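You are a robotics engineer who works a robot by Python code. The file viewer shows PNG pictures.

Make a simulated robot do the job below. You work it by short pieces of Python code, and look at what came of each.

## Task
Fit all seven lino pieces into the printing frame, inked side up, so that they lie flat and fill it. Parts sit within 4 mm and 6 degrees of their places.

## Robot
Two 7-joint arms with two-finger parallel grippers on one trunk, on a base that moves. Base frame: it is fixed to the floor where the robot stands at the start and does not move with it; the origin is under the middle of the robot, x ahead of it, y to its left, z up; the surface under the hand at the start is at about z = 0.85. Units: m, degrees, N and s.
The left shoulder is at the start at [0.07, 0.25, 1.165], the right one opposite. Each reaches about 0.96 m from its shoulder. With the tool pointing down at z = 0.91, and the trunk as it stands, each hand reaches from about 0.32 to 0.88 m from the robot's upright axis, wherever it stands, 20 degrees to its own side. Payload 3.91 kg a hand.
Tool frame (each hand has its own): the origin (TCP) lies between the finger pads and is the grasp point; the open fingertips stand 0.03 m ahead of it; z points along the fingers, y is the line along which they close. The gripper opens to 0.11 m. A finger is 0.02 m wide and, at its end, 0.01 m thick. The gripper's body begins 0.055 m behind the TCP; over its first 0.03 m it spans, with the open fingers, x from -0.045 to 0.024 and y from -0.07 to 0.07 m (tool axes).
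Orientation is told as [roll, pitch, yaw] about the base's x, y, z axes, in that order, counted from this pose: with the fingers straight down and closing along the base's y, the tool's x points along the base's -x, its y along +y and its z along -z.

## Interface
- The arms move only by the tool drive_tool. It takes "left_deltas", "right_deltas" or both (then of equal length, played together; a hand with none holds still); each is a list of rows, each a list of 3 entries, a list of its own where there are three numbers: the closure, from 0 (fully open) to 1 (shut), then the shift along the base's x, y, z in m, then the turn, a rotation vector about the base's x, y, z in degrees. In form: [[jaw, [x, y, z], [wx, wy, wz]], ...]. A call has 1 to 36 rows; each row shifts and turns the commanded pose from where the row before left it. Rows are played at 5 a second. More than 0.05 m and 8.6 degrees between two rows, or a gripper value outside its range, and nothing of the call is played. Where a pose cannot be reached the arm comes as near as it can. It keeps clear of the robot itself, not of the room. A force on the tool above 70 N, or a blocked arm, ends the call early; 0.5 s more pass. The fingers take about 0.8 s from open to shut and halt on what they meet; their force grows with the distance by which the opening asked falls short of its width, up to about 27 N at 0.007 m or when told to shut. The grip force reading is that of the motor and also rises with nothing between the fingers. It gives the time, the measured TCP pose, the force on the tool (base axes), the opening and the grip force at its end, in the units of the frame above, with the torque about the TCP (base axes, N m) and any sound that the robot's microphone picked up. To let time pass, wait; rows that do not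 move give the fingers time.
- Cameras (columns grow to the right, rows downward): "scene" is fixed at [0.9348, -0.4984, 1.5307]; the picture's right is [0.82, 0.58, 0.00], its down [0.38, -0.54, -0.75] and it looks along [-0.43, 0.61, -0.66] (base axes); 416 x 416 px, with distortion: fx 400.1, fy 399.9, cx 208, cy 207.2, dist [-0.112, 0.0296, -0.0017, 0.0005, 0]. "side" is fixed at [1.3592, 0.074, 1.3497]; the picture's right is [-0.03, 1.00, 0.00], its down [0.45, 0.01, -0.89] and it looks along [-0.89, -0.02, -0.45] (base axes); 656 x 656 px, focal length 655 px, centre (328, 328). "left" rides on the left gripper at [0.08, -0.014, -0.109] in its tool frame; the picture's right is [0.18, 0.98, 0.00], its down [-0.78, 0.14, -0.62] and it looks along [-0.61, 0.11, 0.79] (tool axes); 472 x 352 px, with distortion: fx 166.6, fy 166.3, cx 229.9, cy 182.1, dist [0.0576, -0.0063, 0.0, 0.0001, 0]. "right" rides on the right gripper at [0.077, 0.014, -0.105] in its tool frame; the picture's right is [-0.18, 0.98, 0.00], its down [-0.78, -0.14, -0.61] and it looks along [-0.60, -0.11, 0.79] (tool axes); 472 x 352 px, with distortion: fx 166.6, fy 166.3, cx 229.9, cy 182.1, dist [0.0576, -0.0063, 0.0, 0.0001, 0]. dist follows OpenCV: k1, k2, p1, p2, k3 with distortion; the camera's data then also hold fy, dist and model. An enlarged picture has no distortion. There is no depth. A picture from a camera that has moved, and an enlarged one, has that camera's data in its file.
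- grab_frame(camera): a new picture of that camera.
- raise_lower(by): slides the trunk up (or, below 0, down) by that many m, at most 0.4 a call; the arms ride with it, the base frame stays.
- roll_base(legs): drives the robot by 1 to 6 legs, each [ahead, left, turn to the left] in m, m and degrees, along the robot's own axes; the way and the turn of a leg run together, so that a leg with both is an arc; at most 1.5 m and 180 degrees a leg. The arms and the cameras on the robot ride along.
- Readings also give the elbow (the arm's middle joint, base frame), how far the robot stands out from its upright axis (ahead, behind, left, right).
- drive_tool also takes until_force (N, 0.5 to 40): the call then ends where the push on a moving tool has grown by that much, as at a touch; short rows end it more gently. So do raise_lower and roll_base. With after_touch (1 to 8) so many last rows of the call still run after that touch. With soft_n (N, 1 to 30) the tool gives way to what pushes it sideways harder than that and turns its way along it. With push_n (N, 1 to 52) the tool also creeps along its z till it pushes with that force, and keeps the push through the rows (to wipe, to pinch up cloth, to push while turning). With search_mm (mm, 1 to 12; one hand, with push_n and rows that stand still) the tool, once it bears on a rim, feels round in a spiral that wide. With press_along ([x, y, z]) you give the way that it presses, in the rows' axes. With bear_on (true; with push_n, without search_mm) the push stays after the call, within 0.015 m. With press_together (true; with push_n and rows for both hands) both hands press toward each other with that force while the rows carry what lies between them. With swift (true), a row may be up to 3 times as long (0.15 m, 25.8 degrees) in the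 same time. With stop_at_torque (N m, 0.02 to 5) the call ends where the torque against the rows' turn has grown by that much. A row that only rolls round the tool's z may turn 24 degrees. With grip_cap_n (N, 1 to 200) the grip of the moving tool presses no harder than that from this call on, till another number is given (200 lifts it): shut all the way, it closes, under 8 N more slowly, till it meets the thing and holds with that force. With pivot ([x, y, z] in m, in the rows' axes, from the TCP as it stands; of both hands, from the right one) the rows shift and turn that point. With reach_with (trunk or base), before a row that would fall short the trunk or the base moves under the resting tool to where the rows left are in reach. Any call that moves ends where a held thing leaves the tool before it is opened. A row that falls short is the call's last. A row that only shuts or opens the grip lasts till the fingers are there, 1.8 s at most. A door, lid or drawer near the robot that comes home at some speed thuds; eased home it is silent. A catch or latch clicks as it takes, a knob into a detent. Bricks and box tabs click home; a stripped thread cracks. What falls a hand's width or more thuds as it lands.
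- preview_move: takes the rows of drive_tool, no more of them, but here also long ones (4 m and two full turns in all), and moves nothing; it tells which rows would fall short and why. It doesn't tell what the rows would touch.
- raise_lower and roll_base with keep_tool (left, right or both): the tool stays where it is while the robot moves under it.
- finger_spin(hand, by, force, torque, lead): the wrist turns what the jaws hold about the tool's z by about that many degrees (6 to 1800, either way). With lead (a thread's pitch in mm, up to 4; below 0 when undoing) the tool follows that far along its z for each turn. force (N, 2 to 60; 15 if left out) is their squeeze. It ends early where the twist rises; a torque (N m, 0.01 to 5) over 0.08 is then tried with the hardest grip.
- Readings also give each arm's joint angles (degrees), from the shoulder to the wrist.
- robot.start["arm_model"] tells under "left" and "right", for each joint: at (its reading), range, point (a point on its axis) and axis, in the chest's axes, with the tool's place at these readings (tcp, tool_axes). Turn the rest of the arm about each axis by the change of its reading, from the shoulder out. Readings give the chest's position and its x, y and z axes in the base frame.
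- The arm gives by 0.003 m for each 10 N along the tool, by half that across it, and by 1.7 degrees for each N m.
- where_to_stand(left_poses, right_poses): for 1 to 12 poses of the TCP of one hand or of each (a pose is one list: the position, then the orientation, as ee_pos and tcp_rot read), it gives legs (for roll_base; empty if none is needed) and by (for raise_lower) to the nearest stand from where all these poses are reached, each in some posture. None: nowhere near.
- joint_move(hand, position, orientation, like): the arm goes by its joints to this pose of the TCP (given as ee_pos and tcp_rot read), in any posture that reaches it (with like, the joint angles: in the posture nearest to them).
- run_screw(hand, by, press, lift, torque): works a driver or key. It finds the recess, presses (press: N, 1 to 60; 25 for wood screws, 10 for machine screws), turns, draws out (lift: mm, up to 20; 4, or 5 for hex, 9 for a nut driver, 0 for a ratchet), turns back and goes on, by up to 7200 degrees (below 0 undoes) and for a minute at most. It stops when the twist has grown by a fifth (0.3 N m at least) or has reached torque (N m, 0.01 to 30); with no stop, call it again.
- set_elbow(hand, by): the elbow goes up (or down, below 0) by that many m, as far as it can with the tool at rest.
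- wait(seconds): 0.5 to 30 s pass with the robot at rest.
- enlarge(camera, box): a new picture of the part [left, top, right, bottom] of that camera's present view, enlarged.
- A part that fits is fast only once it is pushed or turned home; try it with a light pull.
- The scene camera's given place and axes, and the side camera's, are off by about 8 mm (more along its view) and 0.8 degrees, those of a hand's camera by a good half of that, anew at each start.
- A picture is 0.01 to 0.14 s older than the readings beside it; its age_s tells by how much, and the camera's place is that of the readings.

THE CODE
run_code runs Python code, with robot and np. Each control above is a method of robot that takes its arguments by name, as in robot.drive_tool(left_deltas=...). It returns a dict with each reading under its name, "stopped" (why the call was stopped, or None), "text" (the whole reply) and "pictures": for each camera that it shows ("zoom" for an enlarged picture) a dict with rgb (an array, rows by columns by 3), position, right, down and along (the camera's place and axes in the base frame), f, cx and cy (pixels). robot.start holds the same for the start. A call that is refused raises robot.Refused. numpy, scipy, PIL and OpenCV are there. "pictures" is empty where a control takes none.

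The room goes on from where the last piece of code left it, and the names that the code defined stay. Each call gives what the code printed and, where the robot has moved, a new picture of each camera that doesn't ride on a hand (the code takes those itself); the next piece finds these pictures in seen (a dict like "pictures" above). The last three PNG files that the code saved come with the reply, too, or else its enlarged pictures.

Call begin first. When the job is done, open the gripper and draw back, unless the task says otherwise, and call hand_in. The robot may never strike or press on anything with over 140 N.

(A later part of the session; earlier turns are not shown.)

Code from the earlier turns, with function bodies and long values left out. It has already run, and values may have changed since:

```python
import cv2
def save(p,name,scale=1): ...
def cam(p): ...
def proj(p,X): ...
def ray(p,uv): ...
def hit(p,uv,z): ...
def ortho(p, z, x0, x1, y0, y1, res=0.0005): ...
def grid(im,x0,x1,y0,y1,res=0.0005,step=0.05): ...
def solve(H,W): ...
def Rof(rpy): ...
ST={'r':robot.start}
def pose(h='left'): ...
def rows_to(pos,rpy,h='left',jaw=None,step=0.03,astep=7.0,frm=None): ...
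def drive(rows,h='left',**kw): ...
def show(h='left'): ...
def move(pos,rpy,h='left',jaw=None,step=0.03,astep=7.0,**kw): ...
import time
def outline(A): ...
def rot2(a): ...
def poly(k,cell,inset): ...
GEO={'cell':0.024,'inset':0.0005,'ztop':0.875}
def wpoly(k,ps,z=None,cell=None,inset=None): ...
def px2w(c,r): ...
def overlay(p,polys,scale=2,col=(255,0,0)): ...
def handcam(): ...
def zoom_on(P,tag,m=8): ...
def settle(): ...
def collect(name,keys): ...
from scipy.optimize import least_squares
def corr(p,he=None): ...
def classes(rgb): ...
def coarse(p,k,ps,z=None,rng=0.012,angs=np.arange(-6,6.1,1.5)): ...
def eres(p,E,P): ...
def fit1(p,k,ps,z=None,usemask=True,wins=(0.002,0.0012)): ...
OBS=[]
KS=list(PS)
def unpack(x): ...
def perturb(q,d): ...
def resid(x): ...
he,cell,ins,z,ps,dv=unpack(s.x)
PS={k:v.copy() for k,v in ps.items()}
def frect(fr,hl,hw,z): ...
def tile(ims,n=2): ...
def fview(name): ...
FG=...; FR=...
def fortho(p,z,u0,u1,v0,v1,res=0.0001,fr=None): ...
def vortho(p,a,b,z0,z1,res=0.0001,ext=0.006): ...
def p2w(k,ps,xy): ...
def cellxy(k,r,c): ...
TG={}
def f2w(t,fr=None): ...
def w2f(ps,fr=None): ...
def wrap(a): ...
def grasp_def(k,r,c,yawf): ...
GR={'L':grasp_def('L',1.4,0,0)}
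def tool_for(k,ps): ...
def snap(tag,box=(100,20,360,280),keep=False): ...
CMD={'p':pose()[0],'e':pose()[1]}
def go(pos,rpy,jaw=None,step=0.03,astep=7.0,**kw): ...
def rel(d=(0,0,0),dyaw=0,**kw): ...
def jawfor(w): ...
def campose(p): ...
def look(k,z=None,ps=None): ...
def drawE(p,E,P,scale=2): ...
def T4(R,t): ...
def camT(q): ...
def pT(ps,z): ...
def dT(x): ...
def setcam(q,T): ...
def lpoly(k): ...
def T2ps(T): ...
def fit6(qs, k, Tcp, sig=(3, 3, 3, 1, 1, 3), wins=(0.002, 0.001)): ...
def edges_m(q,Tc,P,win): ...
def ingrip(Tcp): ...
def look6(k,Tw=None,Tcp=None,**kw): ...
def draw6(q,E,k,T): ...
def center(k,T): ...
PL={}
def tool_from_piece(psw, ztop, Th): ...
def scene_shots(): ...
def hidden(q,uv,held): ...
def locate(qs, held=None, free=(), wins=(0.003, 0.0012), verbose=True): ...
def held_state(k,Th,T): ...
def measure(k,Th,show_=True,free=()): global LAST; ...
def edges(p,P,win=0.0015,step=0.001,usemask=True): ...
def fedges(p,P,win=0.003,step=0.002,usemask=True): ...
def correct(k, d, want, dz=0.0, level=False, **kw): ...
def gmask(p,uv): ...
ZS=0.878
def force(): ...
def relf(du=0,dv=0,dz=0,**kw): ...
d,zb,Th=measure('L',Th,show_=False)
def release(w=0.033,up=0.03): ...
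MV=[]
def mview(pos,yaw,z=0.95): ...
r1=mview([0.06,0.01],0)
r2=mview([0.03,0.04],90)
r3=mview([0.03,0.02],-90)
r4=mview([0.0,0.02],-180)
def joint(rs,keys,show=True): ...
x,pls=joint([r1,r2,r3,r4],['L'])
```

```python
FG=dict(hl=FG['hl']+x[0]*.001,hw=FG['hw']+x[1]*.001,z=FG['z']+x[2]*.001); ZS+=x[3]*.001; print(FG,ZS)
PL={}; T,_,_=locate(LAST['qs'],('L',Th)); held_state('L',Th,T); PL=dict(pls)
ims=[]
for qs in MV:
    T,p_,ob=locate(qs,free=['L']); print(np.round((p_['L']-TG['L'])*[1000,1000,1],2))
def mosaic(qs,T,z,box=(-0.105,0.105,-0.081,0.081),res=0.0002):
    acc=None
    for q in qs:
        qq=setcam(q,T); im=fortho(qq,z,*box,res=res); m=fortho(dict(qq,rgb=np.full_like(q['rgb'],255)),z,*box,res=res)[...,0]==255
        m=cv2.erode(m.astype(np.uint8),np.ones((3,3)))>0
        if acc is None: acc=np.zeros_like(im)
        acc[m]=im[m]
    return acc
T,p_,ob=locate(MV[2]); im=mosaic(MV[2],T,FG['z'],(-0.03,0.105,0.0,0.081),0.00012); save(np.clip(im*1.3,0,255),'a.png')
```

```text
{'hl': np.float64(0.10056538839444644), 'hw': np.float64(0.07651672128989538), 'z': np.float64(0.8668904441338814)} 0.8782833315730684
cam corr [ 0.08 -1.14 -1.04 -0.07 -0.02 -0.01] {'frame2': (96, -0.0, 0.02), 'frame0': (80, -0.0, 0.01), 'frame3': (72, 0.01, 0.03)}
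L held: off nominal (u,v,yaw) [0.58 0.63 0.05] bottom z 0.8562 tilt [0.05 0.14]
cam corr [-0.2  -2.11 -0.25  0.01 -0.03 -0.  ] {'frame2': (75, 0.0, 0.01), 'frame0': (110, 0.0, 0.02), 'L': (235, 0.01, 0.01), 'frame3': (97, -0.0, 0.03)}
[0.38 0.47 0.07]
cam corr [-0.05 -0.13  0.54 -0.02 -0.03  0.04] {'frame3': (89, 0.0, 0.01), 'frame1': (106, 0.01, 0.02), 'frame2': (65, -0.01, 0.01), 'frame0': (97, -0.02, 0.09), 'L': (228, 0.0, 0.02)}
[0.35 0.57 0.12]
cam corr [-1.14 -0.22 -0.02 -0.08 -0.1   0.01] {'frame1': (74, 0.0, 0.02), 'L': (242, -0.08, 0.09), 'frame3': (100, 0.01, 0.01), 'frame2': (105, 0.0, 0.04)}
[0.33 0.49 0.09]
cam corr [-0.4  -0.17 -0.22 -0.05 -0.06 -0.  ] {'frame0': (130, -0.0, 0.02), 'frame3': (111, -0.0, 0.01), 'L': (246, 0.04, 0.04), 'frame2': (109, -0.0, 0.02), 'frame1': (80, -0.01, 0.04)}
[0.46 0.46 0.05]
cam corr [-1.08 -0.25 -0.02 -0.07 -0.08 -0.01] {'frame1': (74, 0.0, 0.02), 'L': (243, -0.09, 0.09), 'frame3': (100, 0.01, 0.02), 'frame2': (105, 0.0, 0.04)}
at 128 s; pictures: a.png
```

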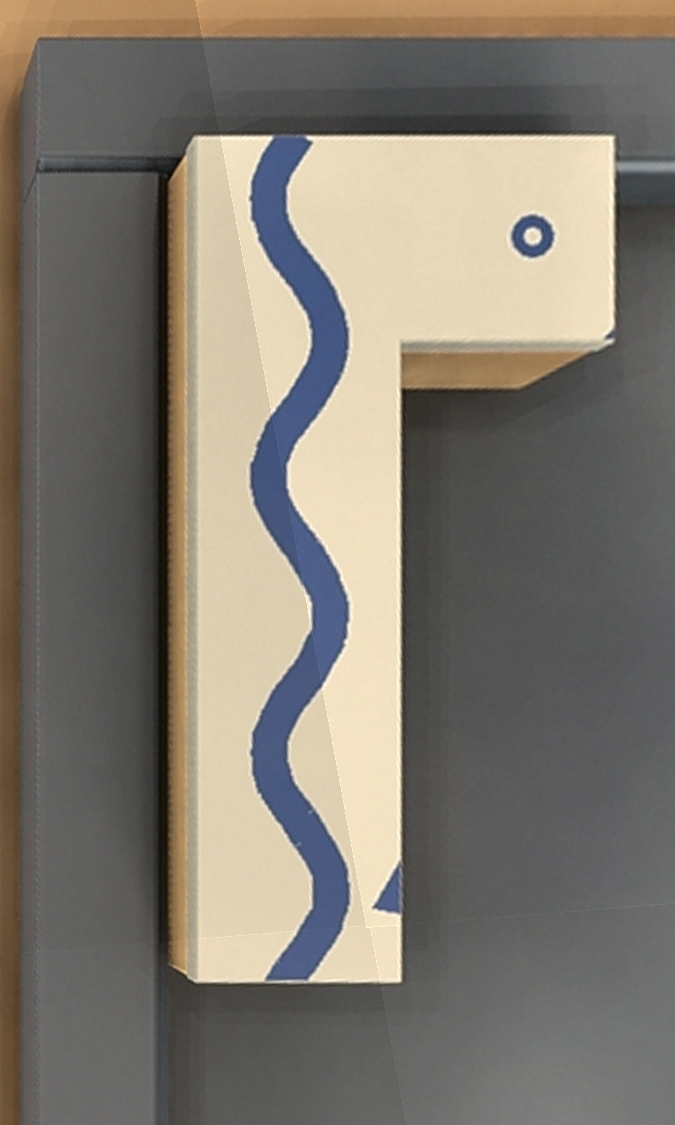

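```python
GR['V']=grasp_def('V',1.15,4,0)
def pick(k,width,depth=0.008,yawhint=None,cap=20):
    t=tool_for(k,PS[k]); yaw=t[2]
    if yawhint is not None: yaw=yawhint+wrap(yaw-yawhint)
    if CMD['p'][2]<0.945: go([CMD['p'][0],CMD['p'][1],0.95],CMD['e'])
    go([t[0],t[1],0.95],[0,0,yaw],jaw=jawfor(width+0.024)); go([t[0],t[1],0.918],[0,0,yaw],step=0.016); settle()
    q,f,E=look(k); Tw=pT(f,GEO['ztop']); T,q,E=look6(k,Tw=Tw,sig=(2,2,1.5,0.3,0.3,2))
    d,da=center(k,T); g=ingrip(T)
    d[2]=g[2]/1000+0.030-depth; rel(d,da,step=0.006); settle()
    T,q,E=look6(k,Tw=Tw,sig=(2,2,1.5,0.3,0.3,2)); d,da=center(k,T); dz=ingrip(T)[2]/1000+0.030-depth
    if np.abs(d).max()>0.0008 or abs(dz)>0.0007 or abs(da)>0.6:
        d[2]=dz; rel(d,da); settle(); T,q,E=look6(k,Tw=Tw,sig=(2,2,1.5,0.3,0.3,2))
    im1=draw6(q,E,k,T)
    drive([[jawfor(width+0.008),[0,0,0],[0,0,0]]]); drive([[1.0,[0,0,0],[0,0,0]]]*3,grip_cap_n=cap); settle(); show()
    T,q,E=look6(k,Tcp=T,sig=(1,2,0.3,0.3,0.3,1))
    rel([0,0,0.01],step=0.005); rel([0,0,0.04]); settle(); show()
    T,q,E=look6(k,Tcp=T,sig=(0.5,0.5,0.3,0.3,0.3,0.5),wins=(0.001,0.0008))
    save(tile([im1,draw6(q,E,k,T)],2),'a.png')
    return T
def carry(k,Th,off,zb,yawf):
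    pos,yaw=tool_from_piece(f2w(TG[k]+np.array(off)*[.001,.001,1]),zb+0.0225,Th); y0=FR[2]+yawf; yaw=y0+wrap(yaw-y0)
    go([pos[0],pos[1],0.96],[0,0,yaw]); go(pos,[0,0,yaw],step=0.012)
Th=pick('V',0.0232,yawhint=-52)
```

```text
look V [ 0.581   0.1016 38.0849] d [ 0.8502 -0.2601  0.0115] 114 0.029 0.38
V in grip frame [ 18.54  13.68 -38.81   0.03   0.07  89.91] 115 0.022
centre by [ 2.6481 -4.6422] -0.09126674076409813
V in grip frame [ 11.93  14.16 -22.    -0.13   0.06  89.91] 100 0.022
centre by [-1.0558  0.8621] -0.08971483302849492
V in grip frame [ 13.32  14.27 -22.34  -0.05   0.12  89.87] 100 0.021
t 141.3 pos [0.5618, 0.1014, 0.9001] rot [0.2, 0.1, -51.9] F [-0.4, -0.3, 1.0] T [0.05, 0.02, 0.01] w 0.0225 g 15.3 q [80.9, 56.0, -92.1, 115.8, 81.1, -83.5, 25.3]
V in grip frame [ 13.98  14.75 -22.15  -0.16  -0.01  89.89] 61 0.015
t 143.7 pos [0.5613, 0.1027, 0.9504] rot [0.1, 0.0, -51.9] F [-0.7, 0.4, -0.9] T [-0.04, 0.04, 0.0] w 0.0225 g 15.8 q [86.7, 56.6, -91.3, 117.1, 86.4, -87.1, 25.5]
V in grip frame [ 13.96  14.64 -22.18  -0.13  -0.04  89.99] 32 0.021
at 144 s; pictures: scene, side, a.png
```

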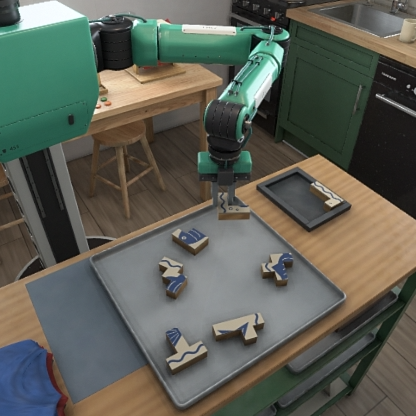

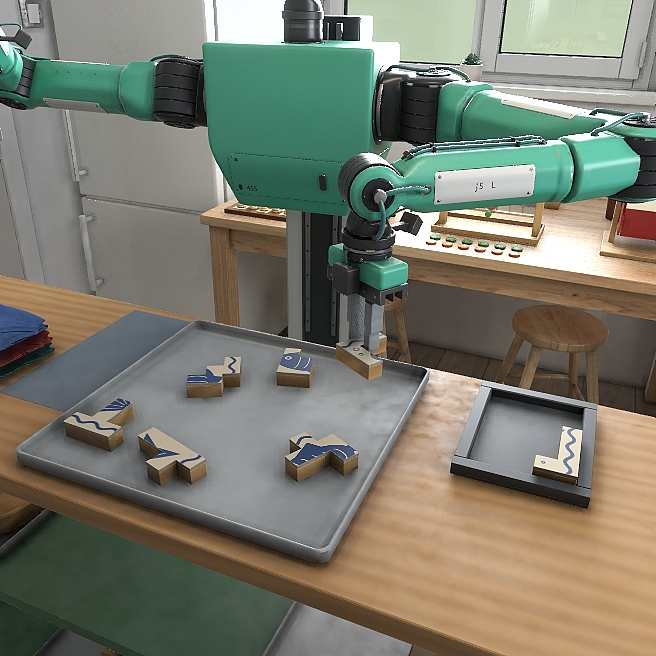

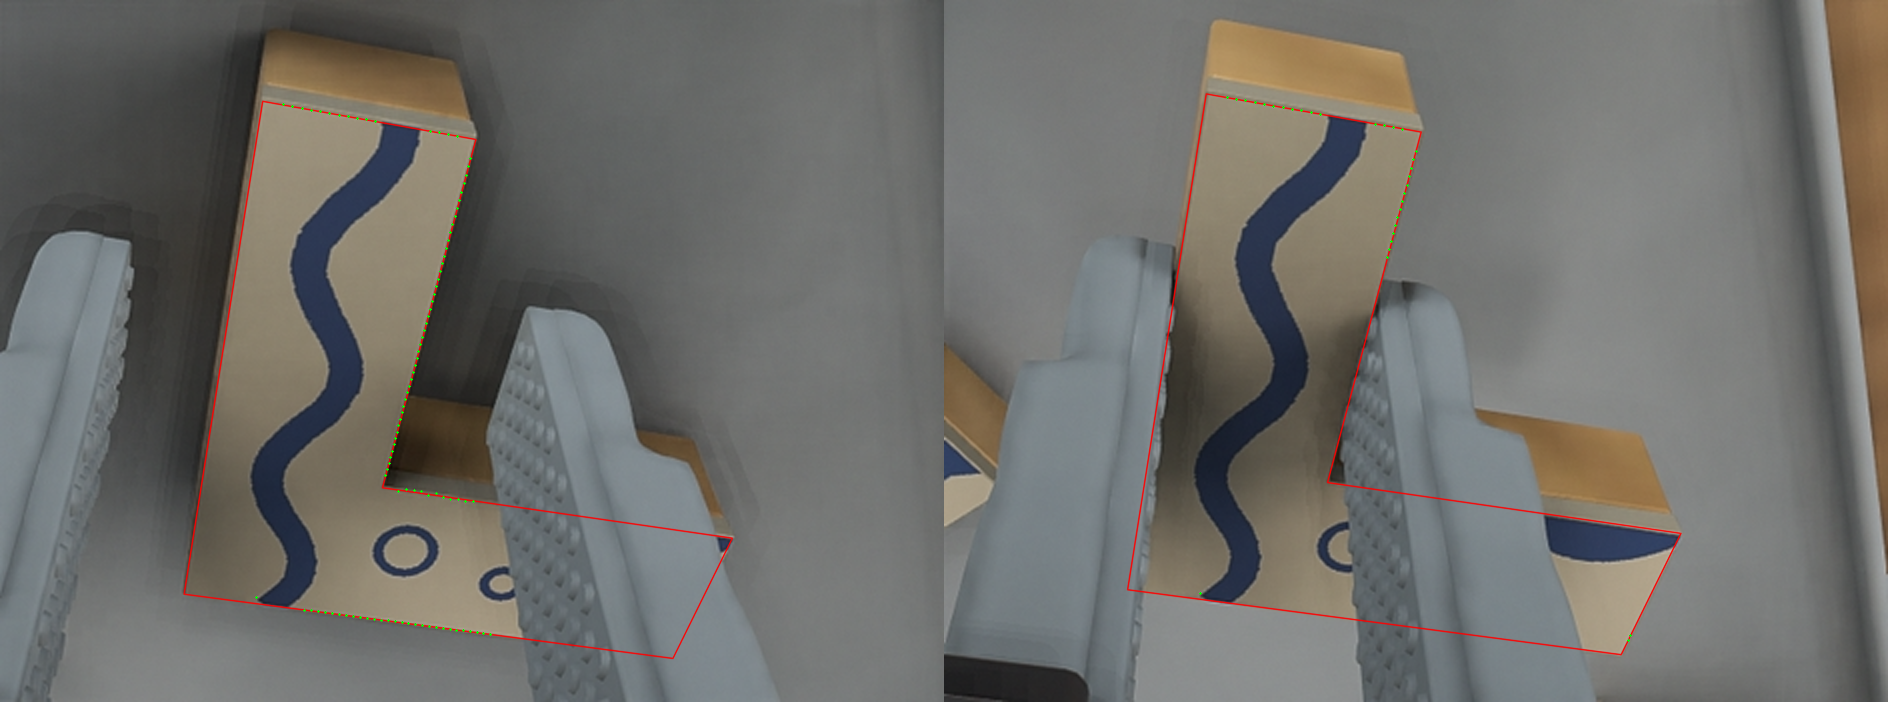

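```python
def servo(k,Th,want,zw,tol=0.3,atol=0.2,n=5,gain=0.8,d=None,zb=None):
    want=np.array(want,float)
    for i in range(n):
        if d is None: d,zb,Th=measure(k,Th); force()
        e=want-d
        if np.abs(e[:2]).max()<tol and abs(e[2])<atol and abs(zw-zb)<0.0008: return d,zb,Th
        correct(k,d,d+gain*e,dz=(zw-zb)*gain,step=0.002); d=None
    d,zb,Th=measure(k,Th); force()
    return d,zb,Th
carry('V',Th,[-1.5,0.4,0],0.885,0)
d,zb,Th=servo('V',Th,[-1.5,0.4,0],0.881,tol=0.4)
```

```text
V in grip frame [ 13.99  14.74 -22.12  -0.16  -0.09  89.84] 58 0.016
cam corr [ 0.64 -0.17 -1.13 -0.04 -0.03 -0.11] {'frame2': (82, -0.0, 0.01), 'frame0': (144, -0.01, 0.02), 'frame3': (24, -0.02, 0.04), 'L': (247, 0.03, 0.04)}
V held: off nominal (u,v,yaw) [-3.21  3.32 -0.35] bottom z 0.8823 tilt [-0.09 -0.19]
force u,v,z [ 0.47 -0.05 -0.35] torque [-0.03, 0.02, -0.04]
V in grip frame [ 14.    14.74 -22.1   -0.13  -0.14  89.84] 57 0.016
cam corr [-0.   -0.94  0.01  0.07 -0.1  -0.1 ] {'frame2': (83, -0.0, 0.01), 'frame0': (140, -0.01, 0.03), 'frame3': (25, -0.02, 0.03), 'L': (240, 0.03, 0.03)}
V held: off nominal (u,v,yaw) [-2.48  1.63  0.13] bottom z 0.8813 tilt [ 0.02 -0.23]
force u,v,z [ 0.06  0.12 -0.63] torque [-0.01, -0.03, 0.01]
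V in grip frame [ 14.    14.73 -22.09  -0.12  -0.17  89.82] 55 0.015
cam corr [-0.24 -1.37 -0.07 -0.07 -0.03 -0.01] {'frame2': (83, -0.0, 0.01), 'frame0': (137, -0.01, 0.03), 'frame3': (26, -0.0, 0.02), 'L': (231, 0.03, 0.03)}
V held: off nominal (u,v,yaw) [-1.23  0.12  0.12] bottom z 0.8812 tilt [ 0.04 -0.26]
force u,v,z [ 0.15  0.06 -0.41] torque [-0.01, 0.02, -0.01]
at 150 s; pictures: scene, side, m.png
```

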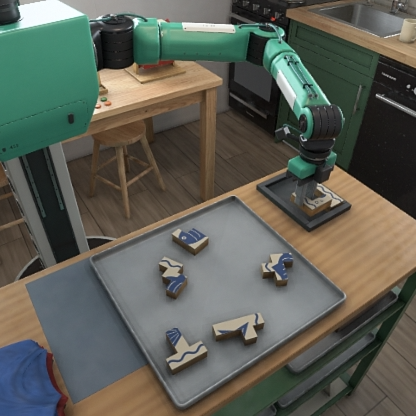

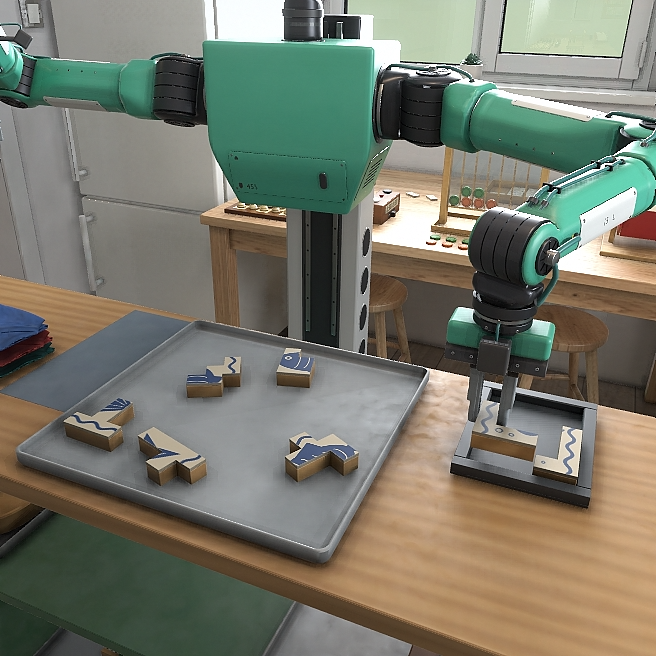

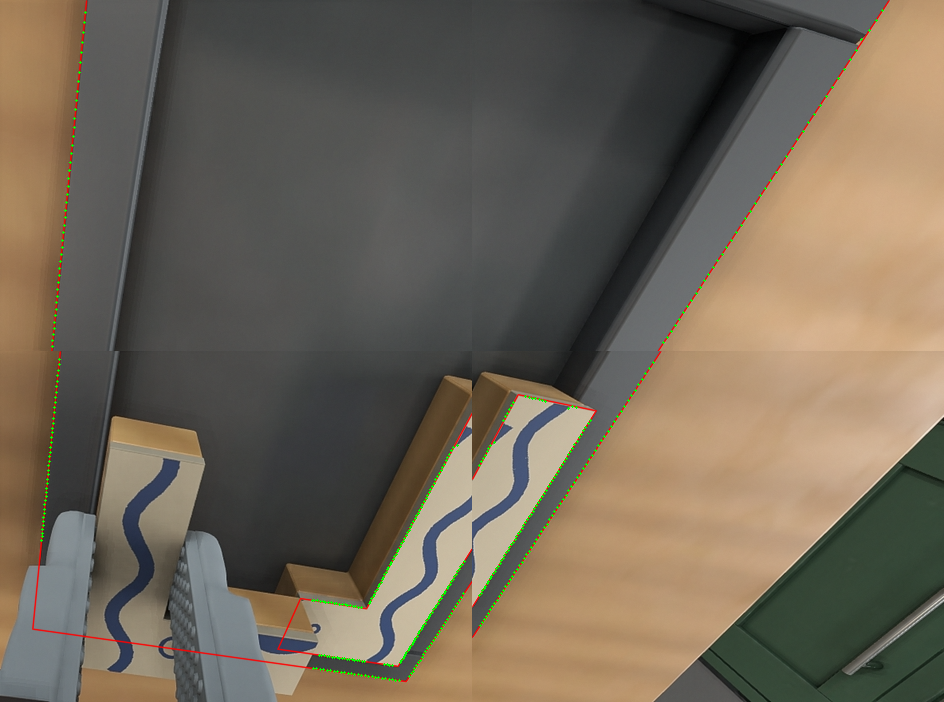

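```python
def lower(k,Th,d,zb,want,zs,f=3.5):
    for z in zs:
        r=correct(k,d,d+0.7*(np.array(want,float)-d),dz=z-zb,step=0.0015,until_force=f); d,zb,Th=measure(k,Th); force()
        if r['stopped'] or ST['r']['left_mean force'][2]>2.5: break
    return d,zb,Th
d,zb,Th=lower('V',Th,d,zb,[-1.2,0.3,0],[0.875,0.869,0.863,0.857])
```

```text
V in grip frame [ 13.99  14.73 -22.07  -0.13  -0.14  89.83] 60 0.016
cam corr [ 0.43 -1.46 -0.    0.01  0.01  0.01] {'frame2': (80, -0.0, 0.01), 'frame0': (136, -0.01, 0.04), 'frame3': (29, -0.0, 0.03), 'L': (244, 0.03, 0.04)}
V held: off nominal (u,v,yaw) [-1.23 -0.35  0.12] bottom z 0.8753 tilt [ 0.02 -0.21]
force u,v,z [-0.18 -0.04 -0.34] torque [-0.01, -0.01, 0.0]
V in grip frame [ 13.99  14.72 -22.09  -0.12  -0.14  89.83] 51 0.011
cam corr [ 1.12 -0.28  0.28 -0.11 -0.01 -0.  ] {'frame2': (78, 0.0, 0.01), 'frame0': (135, -0.01, 0.02), 'frame3': (30, -0.01, 0.03), 'L': (242, 0.05, 0.05)}
V held: off nominal (u,v,yaw) [-2.14  0.7   0.12] bottom z 0.8684 tilt [ 0.04 -0.2 ]
force u,v,z [-0.09  0.03 -0.6 ] torque [0.01, -0.01, -0.02]
V in grip frame [ 14.    14.73 -22.09  -0.17  -0.06  89.83] 65 0.014
cam corr [ 0.19 -0.75 -1.31 -0.07 -0.04  0.05] {'frame2': (72, -0.0, 0.01), 'frame0': (128, -0.02, 0.04), 'frame3': (33, -0.02, 0.04), 'L': (236, 0.04, 0.04)}
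V held: off nominal (u,v,yaw) [-1.18 -0.08  0.12] bottom z 0.8626 tilt [-0.02 -0.11]
force u,v,z [ 0.27  0.46 -0.79] torque [0.0, 0.01, 0.01]
V in grip frame [ 14.01  14.7  -22.09  -0.16  -0.02  89.78] 64 0.012
cam corr [-0.06 -1.18 -0.48 -0.07 -0.04 -0.  ] {'frame2': (71, -0.01, 0.02), 'frame0': (129, -0.0, 0.03), 'frame3': (52, 0.0, 0.04), 'L': (249, 0.04, 0.05)}
V held: off nominal (u,v,yaw) [-1.46  0.47 -0.42] bottom z 0.8578 tilt [ 0.03 -0.07]
force u,v,z [ 0.05 -0.13 -0.27] torque [0.02, 0.03, 0.0]
at 158 s; pictures: scene, side, m.png
```

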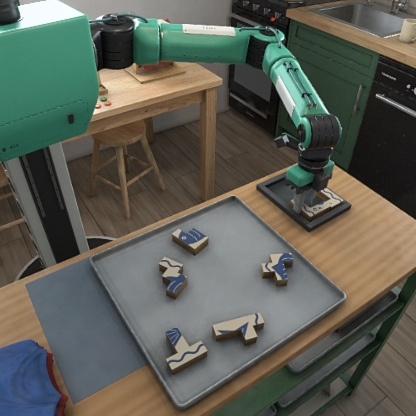

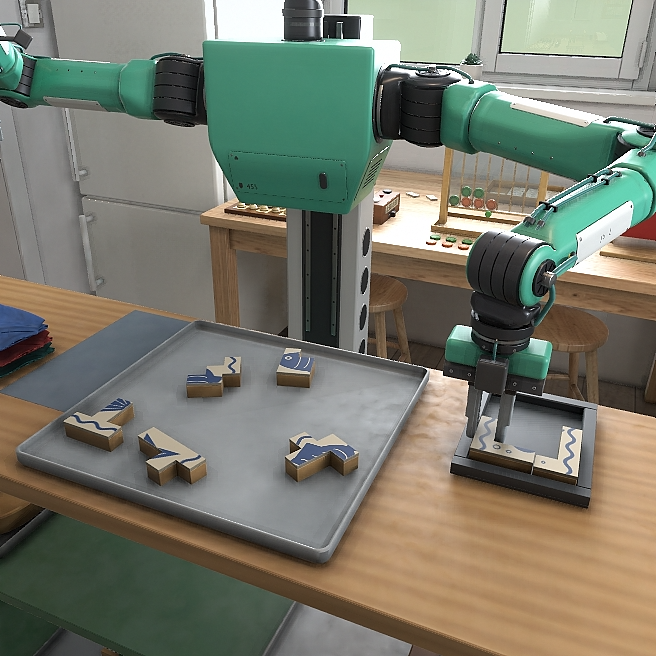

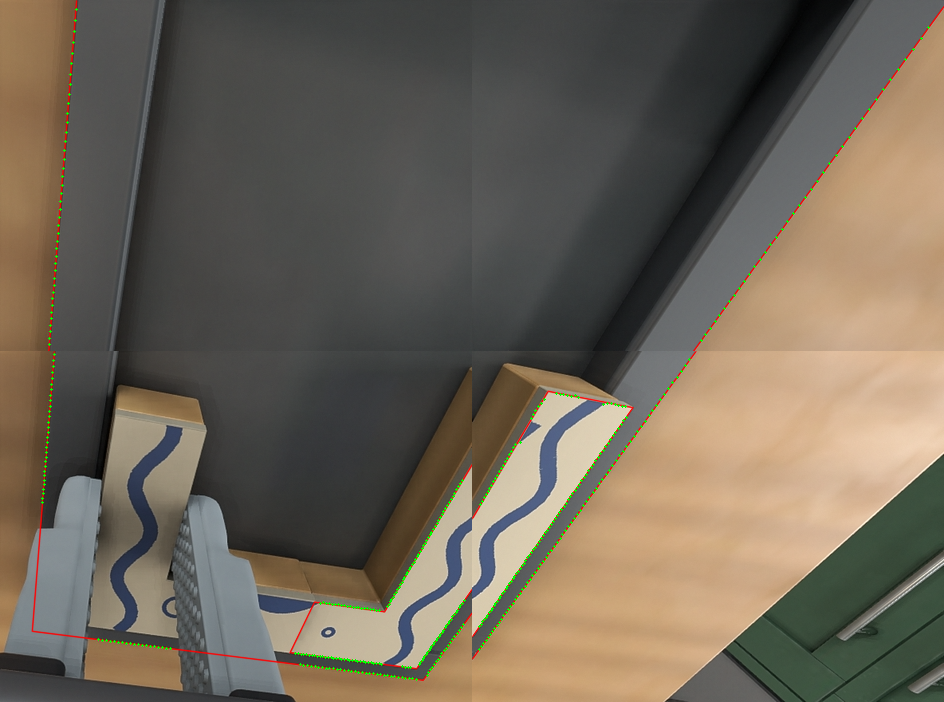

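```python
correct('V',d,[0.4,-0.3,-0.3],dz=-0.001,step=0.0007); d,zb,Th=measure('V',Th); force()
```

```text
V in grip frame [ 13.94  14.8  -22.06  -0.18  -0.07  89.96] 64 0.013
cam corr [ 0.01 -0.94 -1.43 -0.03  0.02 -0.01] {'frame2': (70, -0.01, 0.02), 'frame0': (133, -0.01, 0.04), 'frame3': (53, 0.01, 0.04), 'L': (262, 0.04, 0.05)}
V held: off nominal (u,v,yaw) [ 1.05 -0.18 -0.1 ] bottom z 0.8567 tilt [ 0.1  -0.18]
force u,v,z [-0.55  0.31 -0.79] torque [0.06, 0.02, 0.08]
at 159 s; pictures: scene, side, m.png
```

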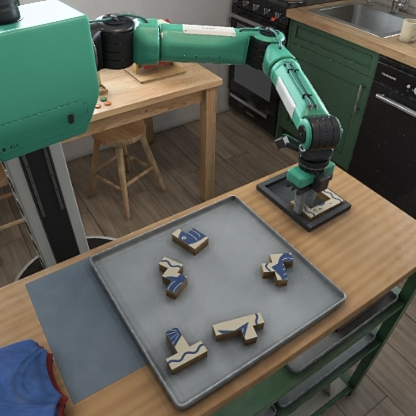

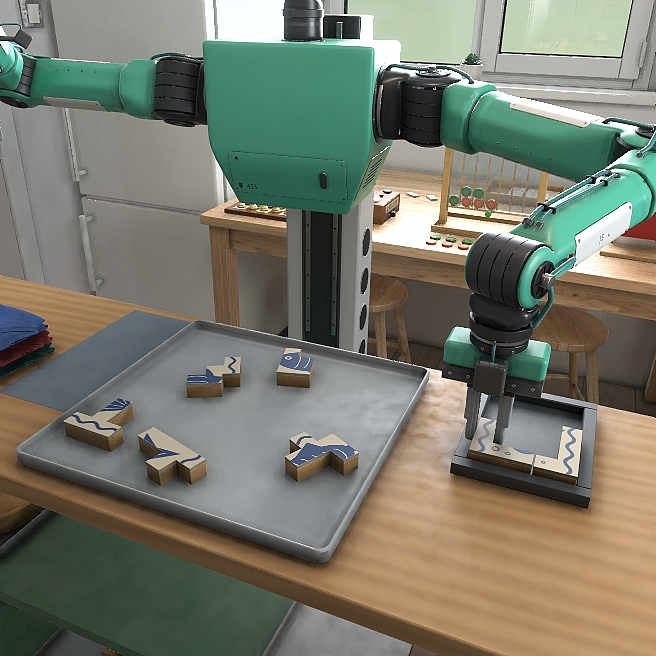

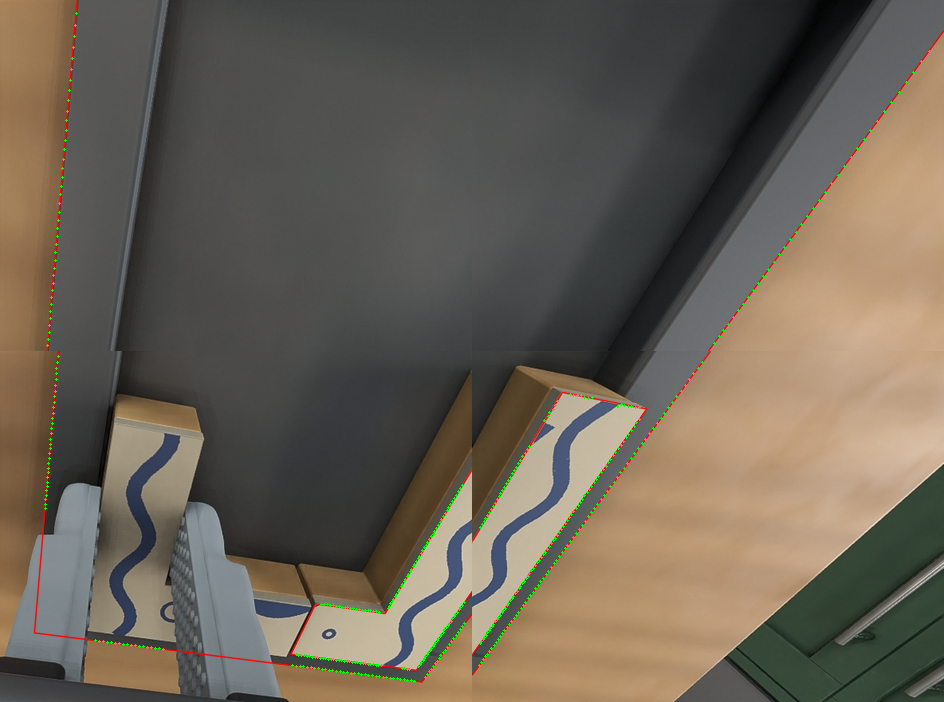

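```python
relf(dv=-0.6,dz=-0.7); d,zb,Th=measure('V',Th); force()
release(); PL['V']=TG['V']+np.array([0.5,-0.4,0])*[.001,.001,1]
def survey(views,save_=True):
    rs=[mview(p_,y_) for p_,y_ in views]
    for k in PL: PL[k]=np.mean([r[1][k] for r in rs],0)
    print('PL',{k:np.round((v-TG[k])*[1000,1000,1],2) for k,v in PL.items()})
    T,pls,ob,qs=rs[-1]; im=mosaic(qs,T,ZS,res=0.00025)
    for k,v in PL.items():
        P=wpoly(k,v)[:,:2]; cv2.polylines(im,[np.round(np.c_[(0.081-P[:,1])/0.00025,(0.105-P[:,0])/0.00025]*16).astype(np.int32)],True,(255,0,0),1,cv2.LINE_AA,4)
    save(im,'s.png'); return rs
rs=survey([([0.07,-0.02],0),([0.03,0.0],-90)])
```

```text
V in grip frame [ 13.92  14.79 -22.05  -0.17  -0.08  89.97] 62 0.017
cam corr [-0.2  -0.11 -0.99  0.13  0.06  0.09] {'frame2': (70, -0.0, 0.02), 'frame0': (133, -0.01, 0.04), 'frame3': (53, 0.01, 0.03), 'L': (262, 0.04, 0.05)}
V held: off nominal (u,v,yaw) [ 1.03 -0.29 -0.03] bottom z 0.8567 tilt [ 0.08 -0.25]
force u,v,z [-0.94  1.76 -0.86] torque [0.1, 0.03, 0.07]
cam corr [ 0.07 -0.94  0.04  0.03 -0.06  0.1 ] {'frame2': (89, -0.01, 0.02), 'V': (183, 0.01, 0.02), 'frame0': (95, -0.02, 0.06), 'L': (245, 0.01, 0.02), 'frame3': (100, -0.0, 0.03)}
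{'L': array([0.34, 0.52, 0.1 ]), 'V': array([ 0.29, -0.39, -0.06])}
cam corr [ 1.17 -1.25 -1.05  0.1  -0.16 -0.01] {'frame1': (86, -0.02, 0.02), 'L': (155, 0.02, 0.02), 'frame3': (98, -0.02, 0.03), 'frame2': (108, -0.0, 0.03), 'V': (211, 0.03, 0.03)}
{'L': array([0.36, 0.43, 0.09]), 'V': array([ 0.26, -0.43, -0.09])}
PL {'L': array([0.35, 0.48, 0.09]), 'V': array([ 0.27, -0.41, -0.07])}
at 168 s; pictures: scene, side, m.png, s.png
```

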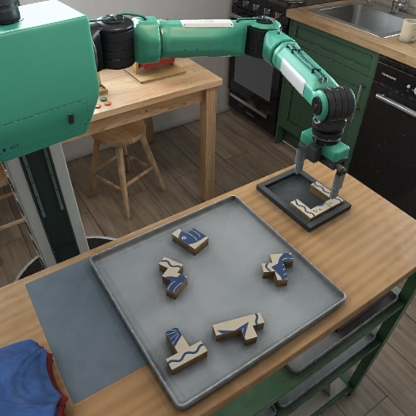

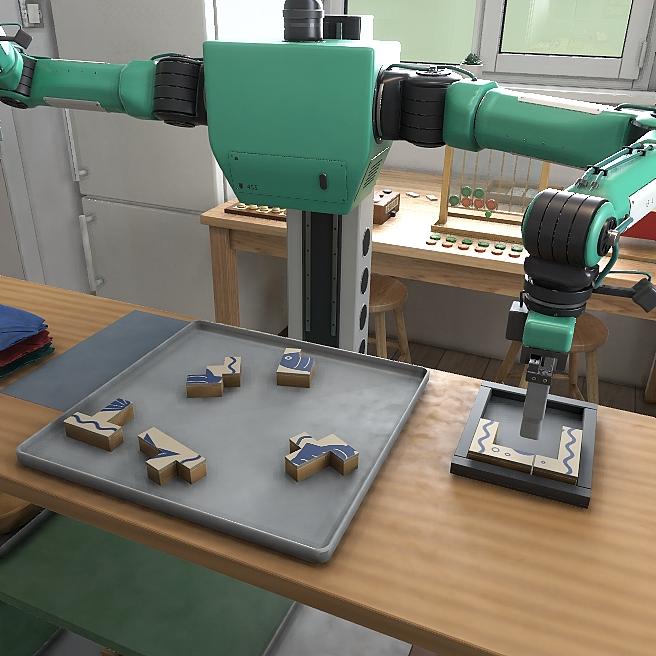

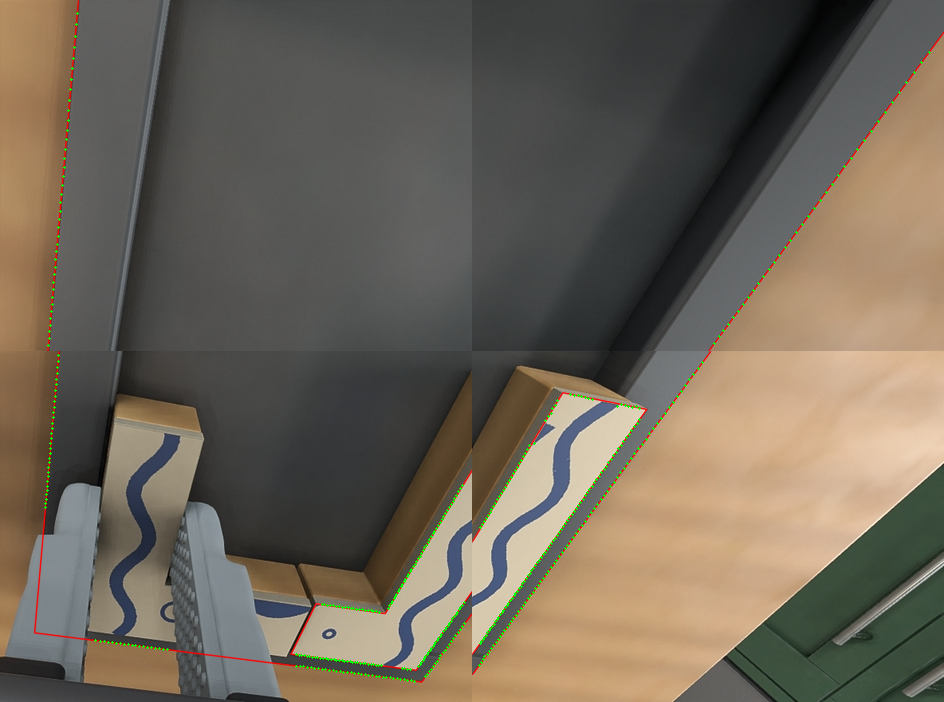

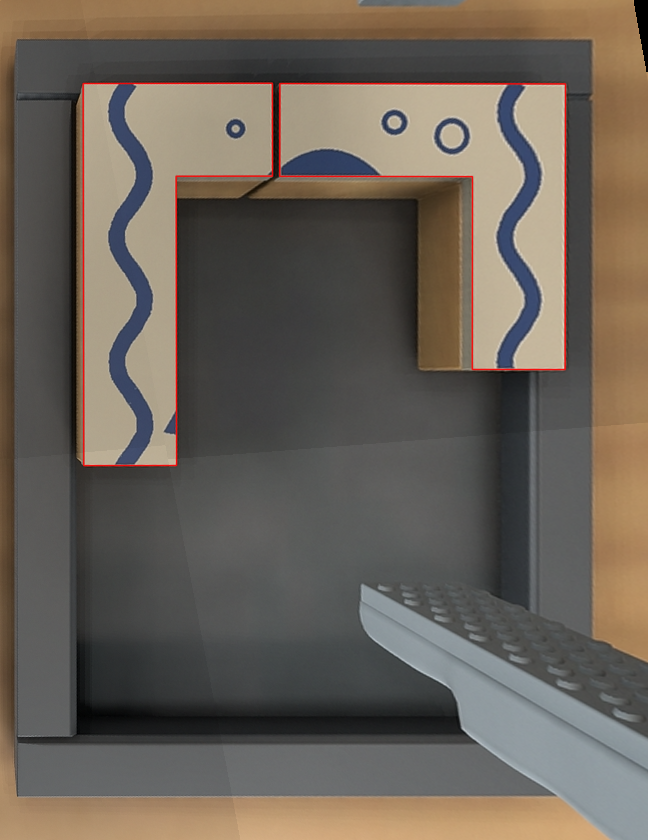

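```python
TRES=0.0002
def lgrid(k):
    P=lpoly(k); lo=P.min(0)-0.001; hi=P.max(0)+0.001
    X,Y=np.meshgrid(np.arange(hi[0],lo[0],-TRES),np.arange(hi[1],lo[1],-TRES),indexing='ij')
    M=np.zeros(X.shape,np.uint8); Q=wpoly(k,[0,0,0],0,inset=0.0015)
    cv2.fillPoly(M,[np.round(np.c_[(hi[1]-Q[:,1])/TRES,(hi[0]-Q[:,0])/TRES]).astype(np.int32)],1)
    return np.dstack([X,Y,np.zeros_like(X)]),M>0
LG={k:lgrid(k) for k in KS}
def gmask_img(q):
    H,W=q['rgb'].shape[:2]; M=np.zeros((H,W),np.uint8)
    uu,vv=np.meshgrid(np.arange(0,W+3,4.),np.arange(0,H+3,4.)); uv=np.c_[uu.ravel(),vv.ravel()]
    if 'raw' not in q:
        q=dict(q); p0=q['p0']; q['raw']={a:p0[a] for a in('position','right','down','along','f','cx','cy')}; q['w']=0.11
    m=gmask(q,uv).reshape(uu.shape).astype(np.uint8)
    return cv2.dilate(cv2.resize(m,(uu.shape[1]*4,uu.shape[0]*4),interpolation=cv2.INTER_NEAREST)[:H,:W],np.ones((5,5)))>0
def lwarp(q,k,Tc,img):
    R=Tc[:3,:3]; Y=(LG[k][0]-Tc[:3,3])@R
    u=(Y[...,0]/Y[...,2]*q['f']+q['cx']).astype(np.float32); v=(Y[...,1]/Y[...,2]*q['f']+q['cy']).astype(np.float32)
    return cv2.remap(img,u,v,cv2.INTER_CUBIC)
def lum(q): return np.asarray(q['rgb']).astype(np.float32)@np.array([.4,.5,.1],np.float32)
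def valid(q,k,Tc,extra=None):
    g=gmask_img(q); 
    if extra is not None: g=g|extra
    ok=(~g).astype(np.float32); ok[:3]=0; ok[-3:]=0; ok[:,:3]=0; ok[:,-3:]=0
    return (cv2.erode((lwarp(q,k,Tc,ok)>0.98).astype(np.uint8),np.ones((5,5)))>0)&LG[k][1]
def dog(I,M):
    m=M.astype(np.float32); a=cv2.GaussianBlur(I*m,(0,0),2.0)/(cv2.GaussianBlur(m,(0,0),2.0)+1e-6); b=cv2.GaussianBlur(I*m,(0,0),7)/(cv2.GaussianBlur(m,(0,0),7)+1e-6)
    return (a-b)/(b+20)
TEX={}; ims=[]
for k in KS:
    num=0; den=0
    for o in OBS:
        if o['k']!=k: continue
        q=perturb(corr(o['p']),dv[o['v']]); q['p0']=o['p']; Tc=np.linalg.inv(pT(PS[k],GEO['ztop']))@camT(q)
        M=valid(q,k,Tc); I=lwarp(q,k,Tc,lum(q))
        if M.sum()<3000: continue
        c,b=classes(q['rgb']); lv=np.median(lum(q)[c]); w=(q['f']/np.linalg.norm(Tc[:3,3])/3000*Tc[2,3]/np.linalg.norm(Tc[:3,3]))**2
        num=num+w*M*I/lv*170; den=den+w*M
    TEX[k]=((num/(den+1e-9)).astype(np.float32),den>0); ims.append(np.dstack([np.clip(TEX[k][0],0,255)]*3))
save(tile(ims,4),'a.png')
def tfit(q,k,Tcp,sig=(3,3,3,0.3,0.3,3),ref=None):
    I=lum(q); M=valid(q,k,np.linalg.inv(Tcp))&TEX[k][1]; D0=dog(TEX[k][0],M); S=M.copy(); S[1::2]=False; S[:,1::2]=False; d0=D0[S]
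    act=cv2.dilate((np.abs(D0)>0.05).astype(np.uint8),np.ones((9,9)))[S]>0; d0=d0[act]
    def f(x):
        D=dog(lwarp(q,k,np.linalg.inv(Tcp@dT(x-1)),I),M)[S][act]; g=(D@d0)/(D@D)
        return np.r_[(D*g-d0)*4,(x-1)/np.array(sig)*0.4]
    s=least_squares(f,np.ones(6),diff_step=0.03,loss='soft_l1',f_scale=0.15,max_nfev=25)
    return Tcp@dT(s.x-1),np.std(s.fun[:-6])/4/np.std(d0),len(d0)
t0=time.time(); T2,rr,n=tfit(LAST['q'],'V',LAST['Th']); print(time.time()-t0,ingrip(LAST['Th']),ingrip(T2),rr,n); held_state('V',T2,LAST['T'])
```

```text
1.443906545639038 [ 13.9183  14.7891 -22.052   -0.1688  -0.0827  89.969 ] [ 13.4867  14.518  -21.4184  -0.0219   0.1045  89.92  ] 0.07432517008386182 5053
V held: off nominal (u,v,yaw) [ 0.6  -0.56 -0.08] bottom z 0.8574 tilt [ 0.23 -0.06]
at 168 s; pictures: a.png
```

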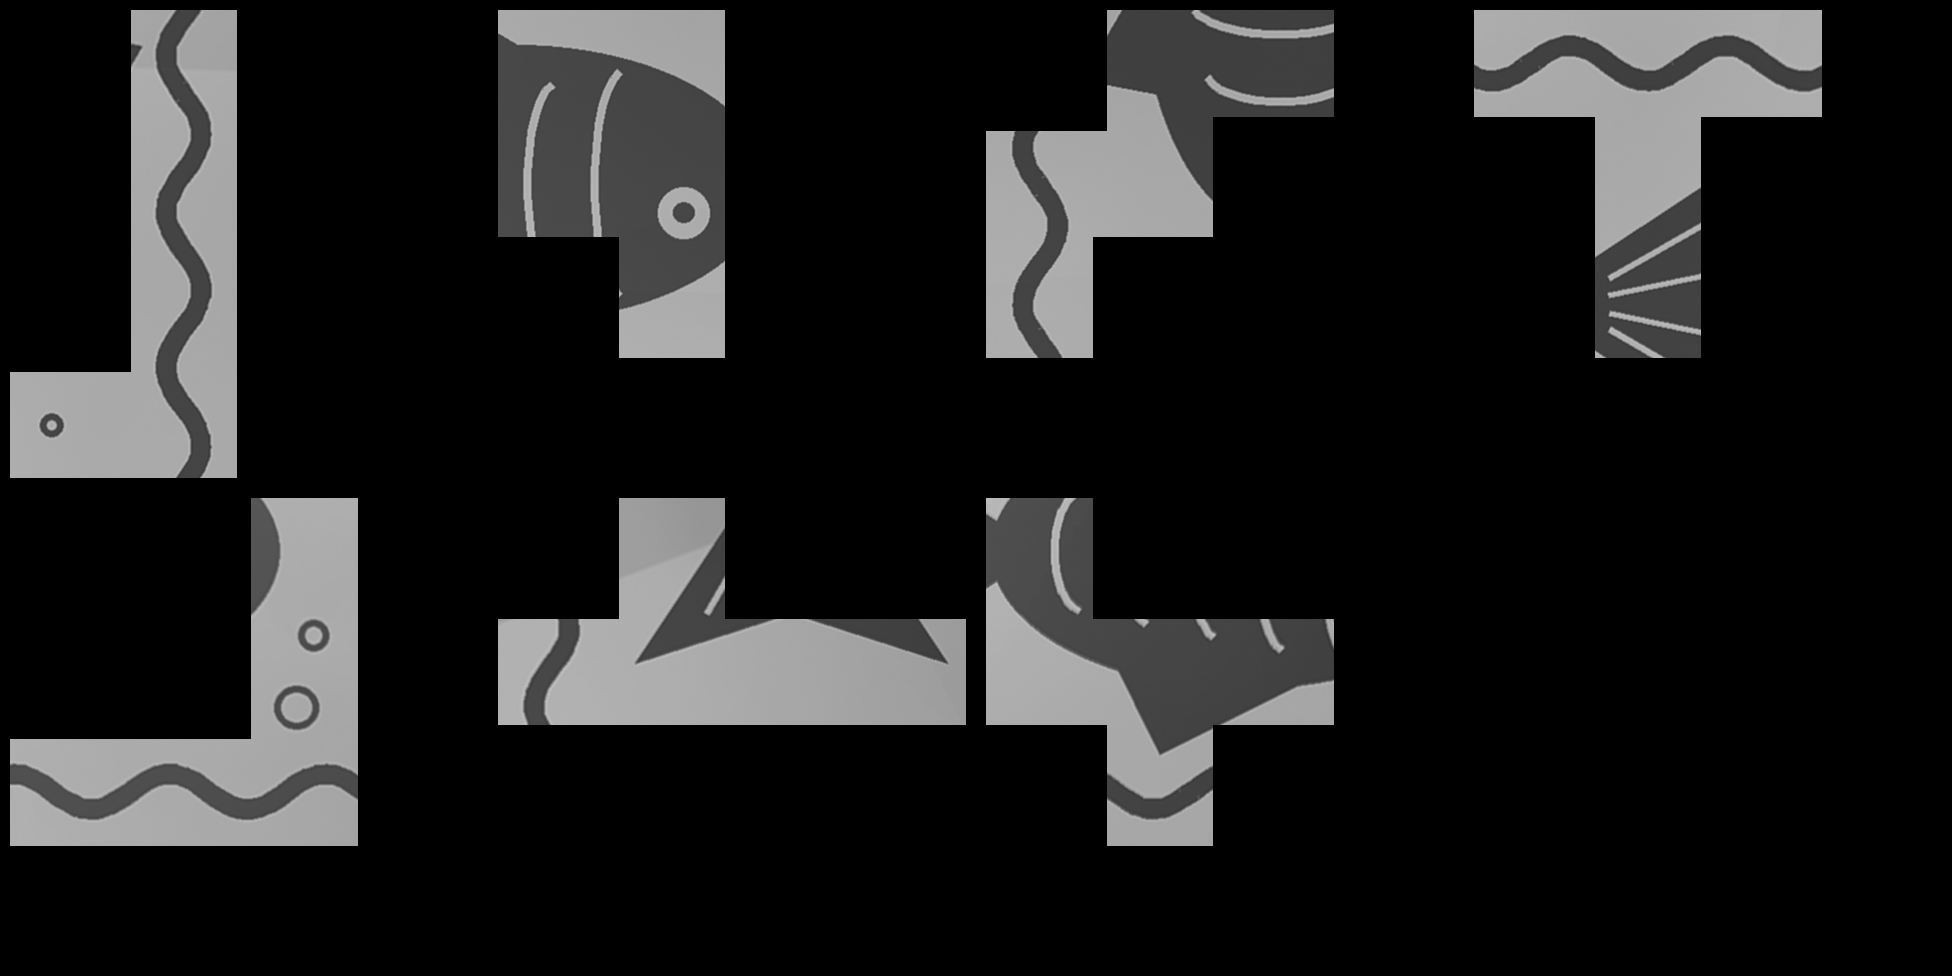

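```python
def look6(k,Tw=None,Tcp=None,sig=(3,3,3,1,1,3),wins=(0.002,0.001)):
    hc=handcam(); 
    if Tcp is not None: Tw=camT(corr(hc))@Tcp
    P=lpoly(k)@Tw[:3,:3].T+Tw[:3,3]
    q=corr(zoom_on(P,k,m=8))
    if Tcp is None: Tcp=np.linalg.inv(camT(q))@Tw
    T,Es,md=fit6([q],k,Tcp,sig=sig,wins=wins)
    T2,rr,n=tfit(q,k,T,sig=(3,3,3,0.5,0.5,3))
    print(k,'in grip',np.round(ingrip(T2),2),'tex',round(rr,3),n,'edge-tex',np.round(ingrip(T)-ingrip(T2),2)[[0,1,2,5]],len(Es[0]))
    return T2,q,Es[0]
GR['Y']=grasp_def('Y',5.5,1,90)
Th=pick('Y',0.0473,yawhint=52)
carry('Y',Th,[2,-2,0],0.875,90)
d,zb,Th=servo('Y',Th,[1.5,-1.5,0],0.871,tol=0.7,atol=0.5)
```

```text
look Y [  0.7542  -0.1234 -37.6456] d [-0.2375 -0.8791  0.0481] 154 0.058 0.71
Y in grip [-11.09   3.61 -37.85  -0.2   -0.06 -90.  ] tex 0.116 5057 edge-tex [ 0.48 -0.1  -0.79 -0.08] 153
centre by [ 1.9763 -3.3613] 0.00042491546113865297
Y in grip [ -9.46   6.3  -22.27  -0.23  -0.07 -90.  ] tex 0.137 5057 edge-tex [ 0.33 -0.1  -0.72 -0.14] 172
centre by [ 0.8458 -0.4262] -0.00042388313781316356
Y in grip [ -8.98   7.77 -21.28  -0.18  -0.15 -90.01] tex 0.15 5057 edge-tex [ 0.34 -0.09 -0.75 -0.16] 172
t 181.4 pos [0.7664, -0.1195, 0.9009] rot [-0.1, -0.2, 52.3] F [0.7, 0.4, 0.3] T [0.0, 0.01, -0.01] w 0.0467 g 15.8 q [82.8, 12.7, -89.3, 50.6, 84.8, -84.6, 107.1]
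Y in grip [ -9.18   7.41 -21.03  -0.34  -0.21 -90.  ] tex 0.173 5057 edge-tex [ 0.18 -0.27 -0.27 -0.02] 102
t 183.9 pos [0.7666, -0.1195, 0.9503] rot [-0.2, -0.1, 52.3] F [-0.5, 0.1, -0.6] T [0.0, 0.02, -0.01] w 0.0467 g 16.6 q [86.0, 13.5, -87.1, 52.3, 85.5, -88.9, 107.8]
Y in grip [ -9.17   7.41 -21.06  -0.3   -0.27 -90.  ] tex 0.179 5057 edge-tex [ 0.18 -0.46  0.09 -0.03] 50
Y in grip [ -9.12   7.42 -21.15  -0.29  -0.18 -89.99] tex 0.104 5057 edge-tex [ 0.06 -0.24 -0.01  0.04] 120
cam corr [ 0.24  0.85  0.53 -0.02 -0.   -0.02] {'frame3': (91, -0.02, 0.02), 'V': (228, 0.0, 0.12), 'frame1': (81, -0.0, 0.03), 'frame2': (56, -0.01, 0.01), 'frame0': (82, -0.02, 0.04), 'L': (225, 0.04, 0.04)}
Y held: off nominal (u,v,yaw) [-1.62 -0.93  0.07] bottom z 0.8728 tilt [-0.22  0.43]
force u,v,z [-0.2   0.12 -0.66] torque [0.0, 0.0, 0.0]
Y in grip [ -9.09   7.43 -21.2   -0.25  -0.23 -89.99] tex 0.105 5057 edge-tex [ 0.04 -0.24  0.02  0.04] 121
cam corr [ 0.83  0.93  0.84  0.06 -0.07  0.02] {'frame3': (92, -0.01, 0.02), 'V': (176, -0.01, 0.07), 'frame1': (83, 0.01, 0.03), 'frame2': (58, 0.01, 0.02), 'frame0': (81, -0.02, 0.04), 'L': (220, 0.05, 0.05)}
Y held: off nominal (u,v,yaw) [ 0.6  -1.31  0.06] bottom z 0.8714 tilt [-0.27  0.38]
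force u,v,z [-0.26  0.3  -0.62] torque [-0.03, -0.02, 0.02]
Y in grip [ -9.09   7.43 -21.2   -0.25  -0.23 -90.  ] tex 0.105 5057 edge-tex [ 0.05 -0.22 -0.02  0.03] 121
cam corr [-0.1   0.63 -1.49 -0.01 -0.02 -0.07] {'frame3': (92, -0.02, 0.02), 'V': (229, 0.01, 0.12), 'frame1': (82, 0.0, 0.02), 'frame2': (58, -0.01, 0.01), 'frame0': (81, -0.02, 0.03), 'L': (217, 0.04, 0.04)}
Y held: off nominal (u,v,yaw) [ 1.58 -1.14  0.06] bottom z 0.8703 tilt [-0.25  0.41]
force u,v,z [ 0.02 -0.22 -0.09] torque [0.0, 0.01, 0.04]
at 193 s; pictures: scene, side, a.png, m.png
```

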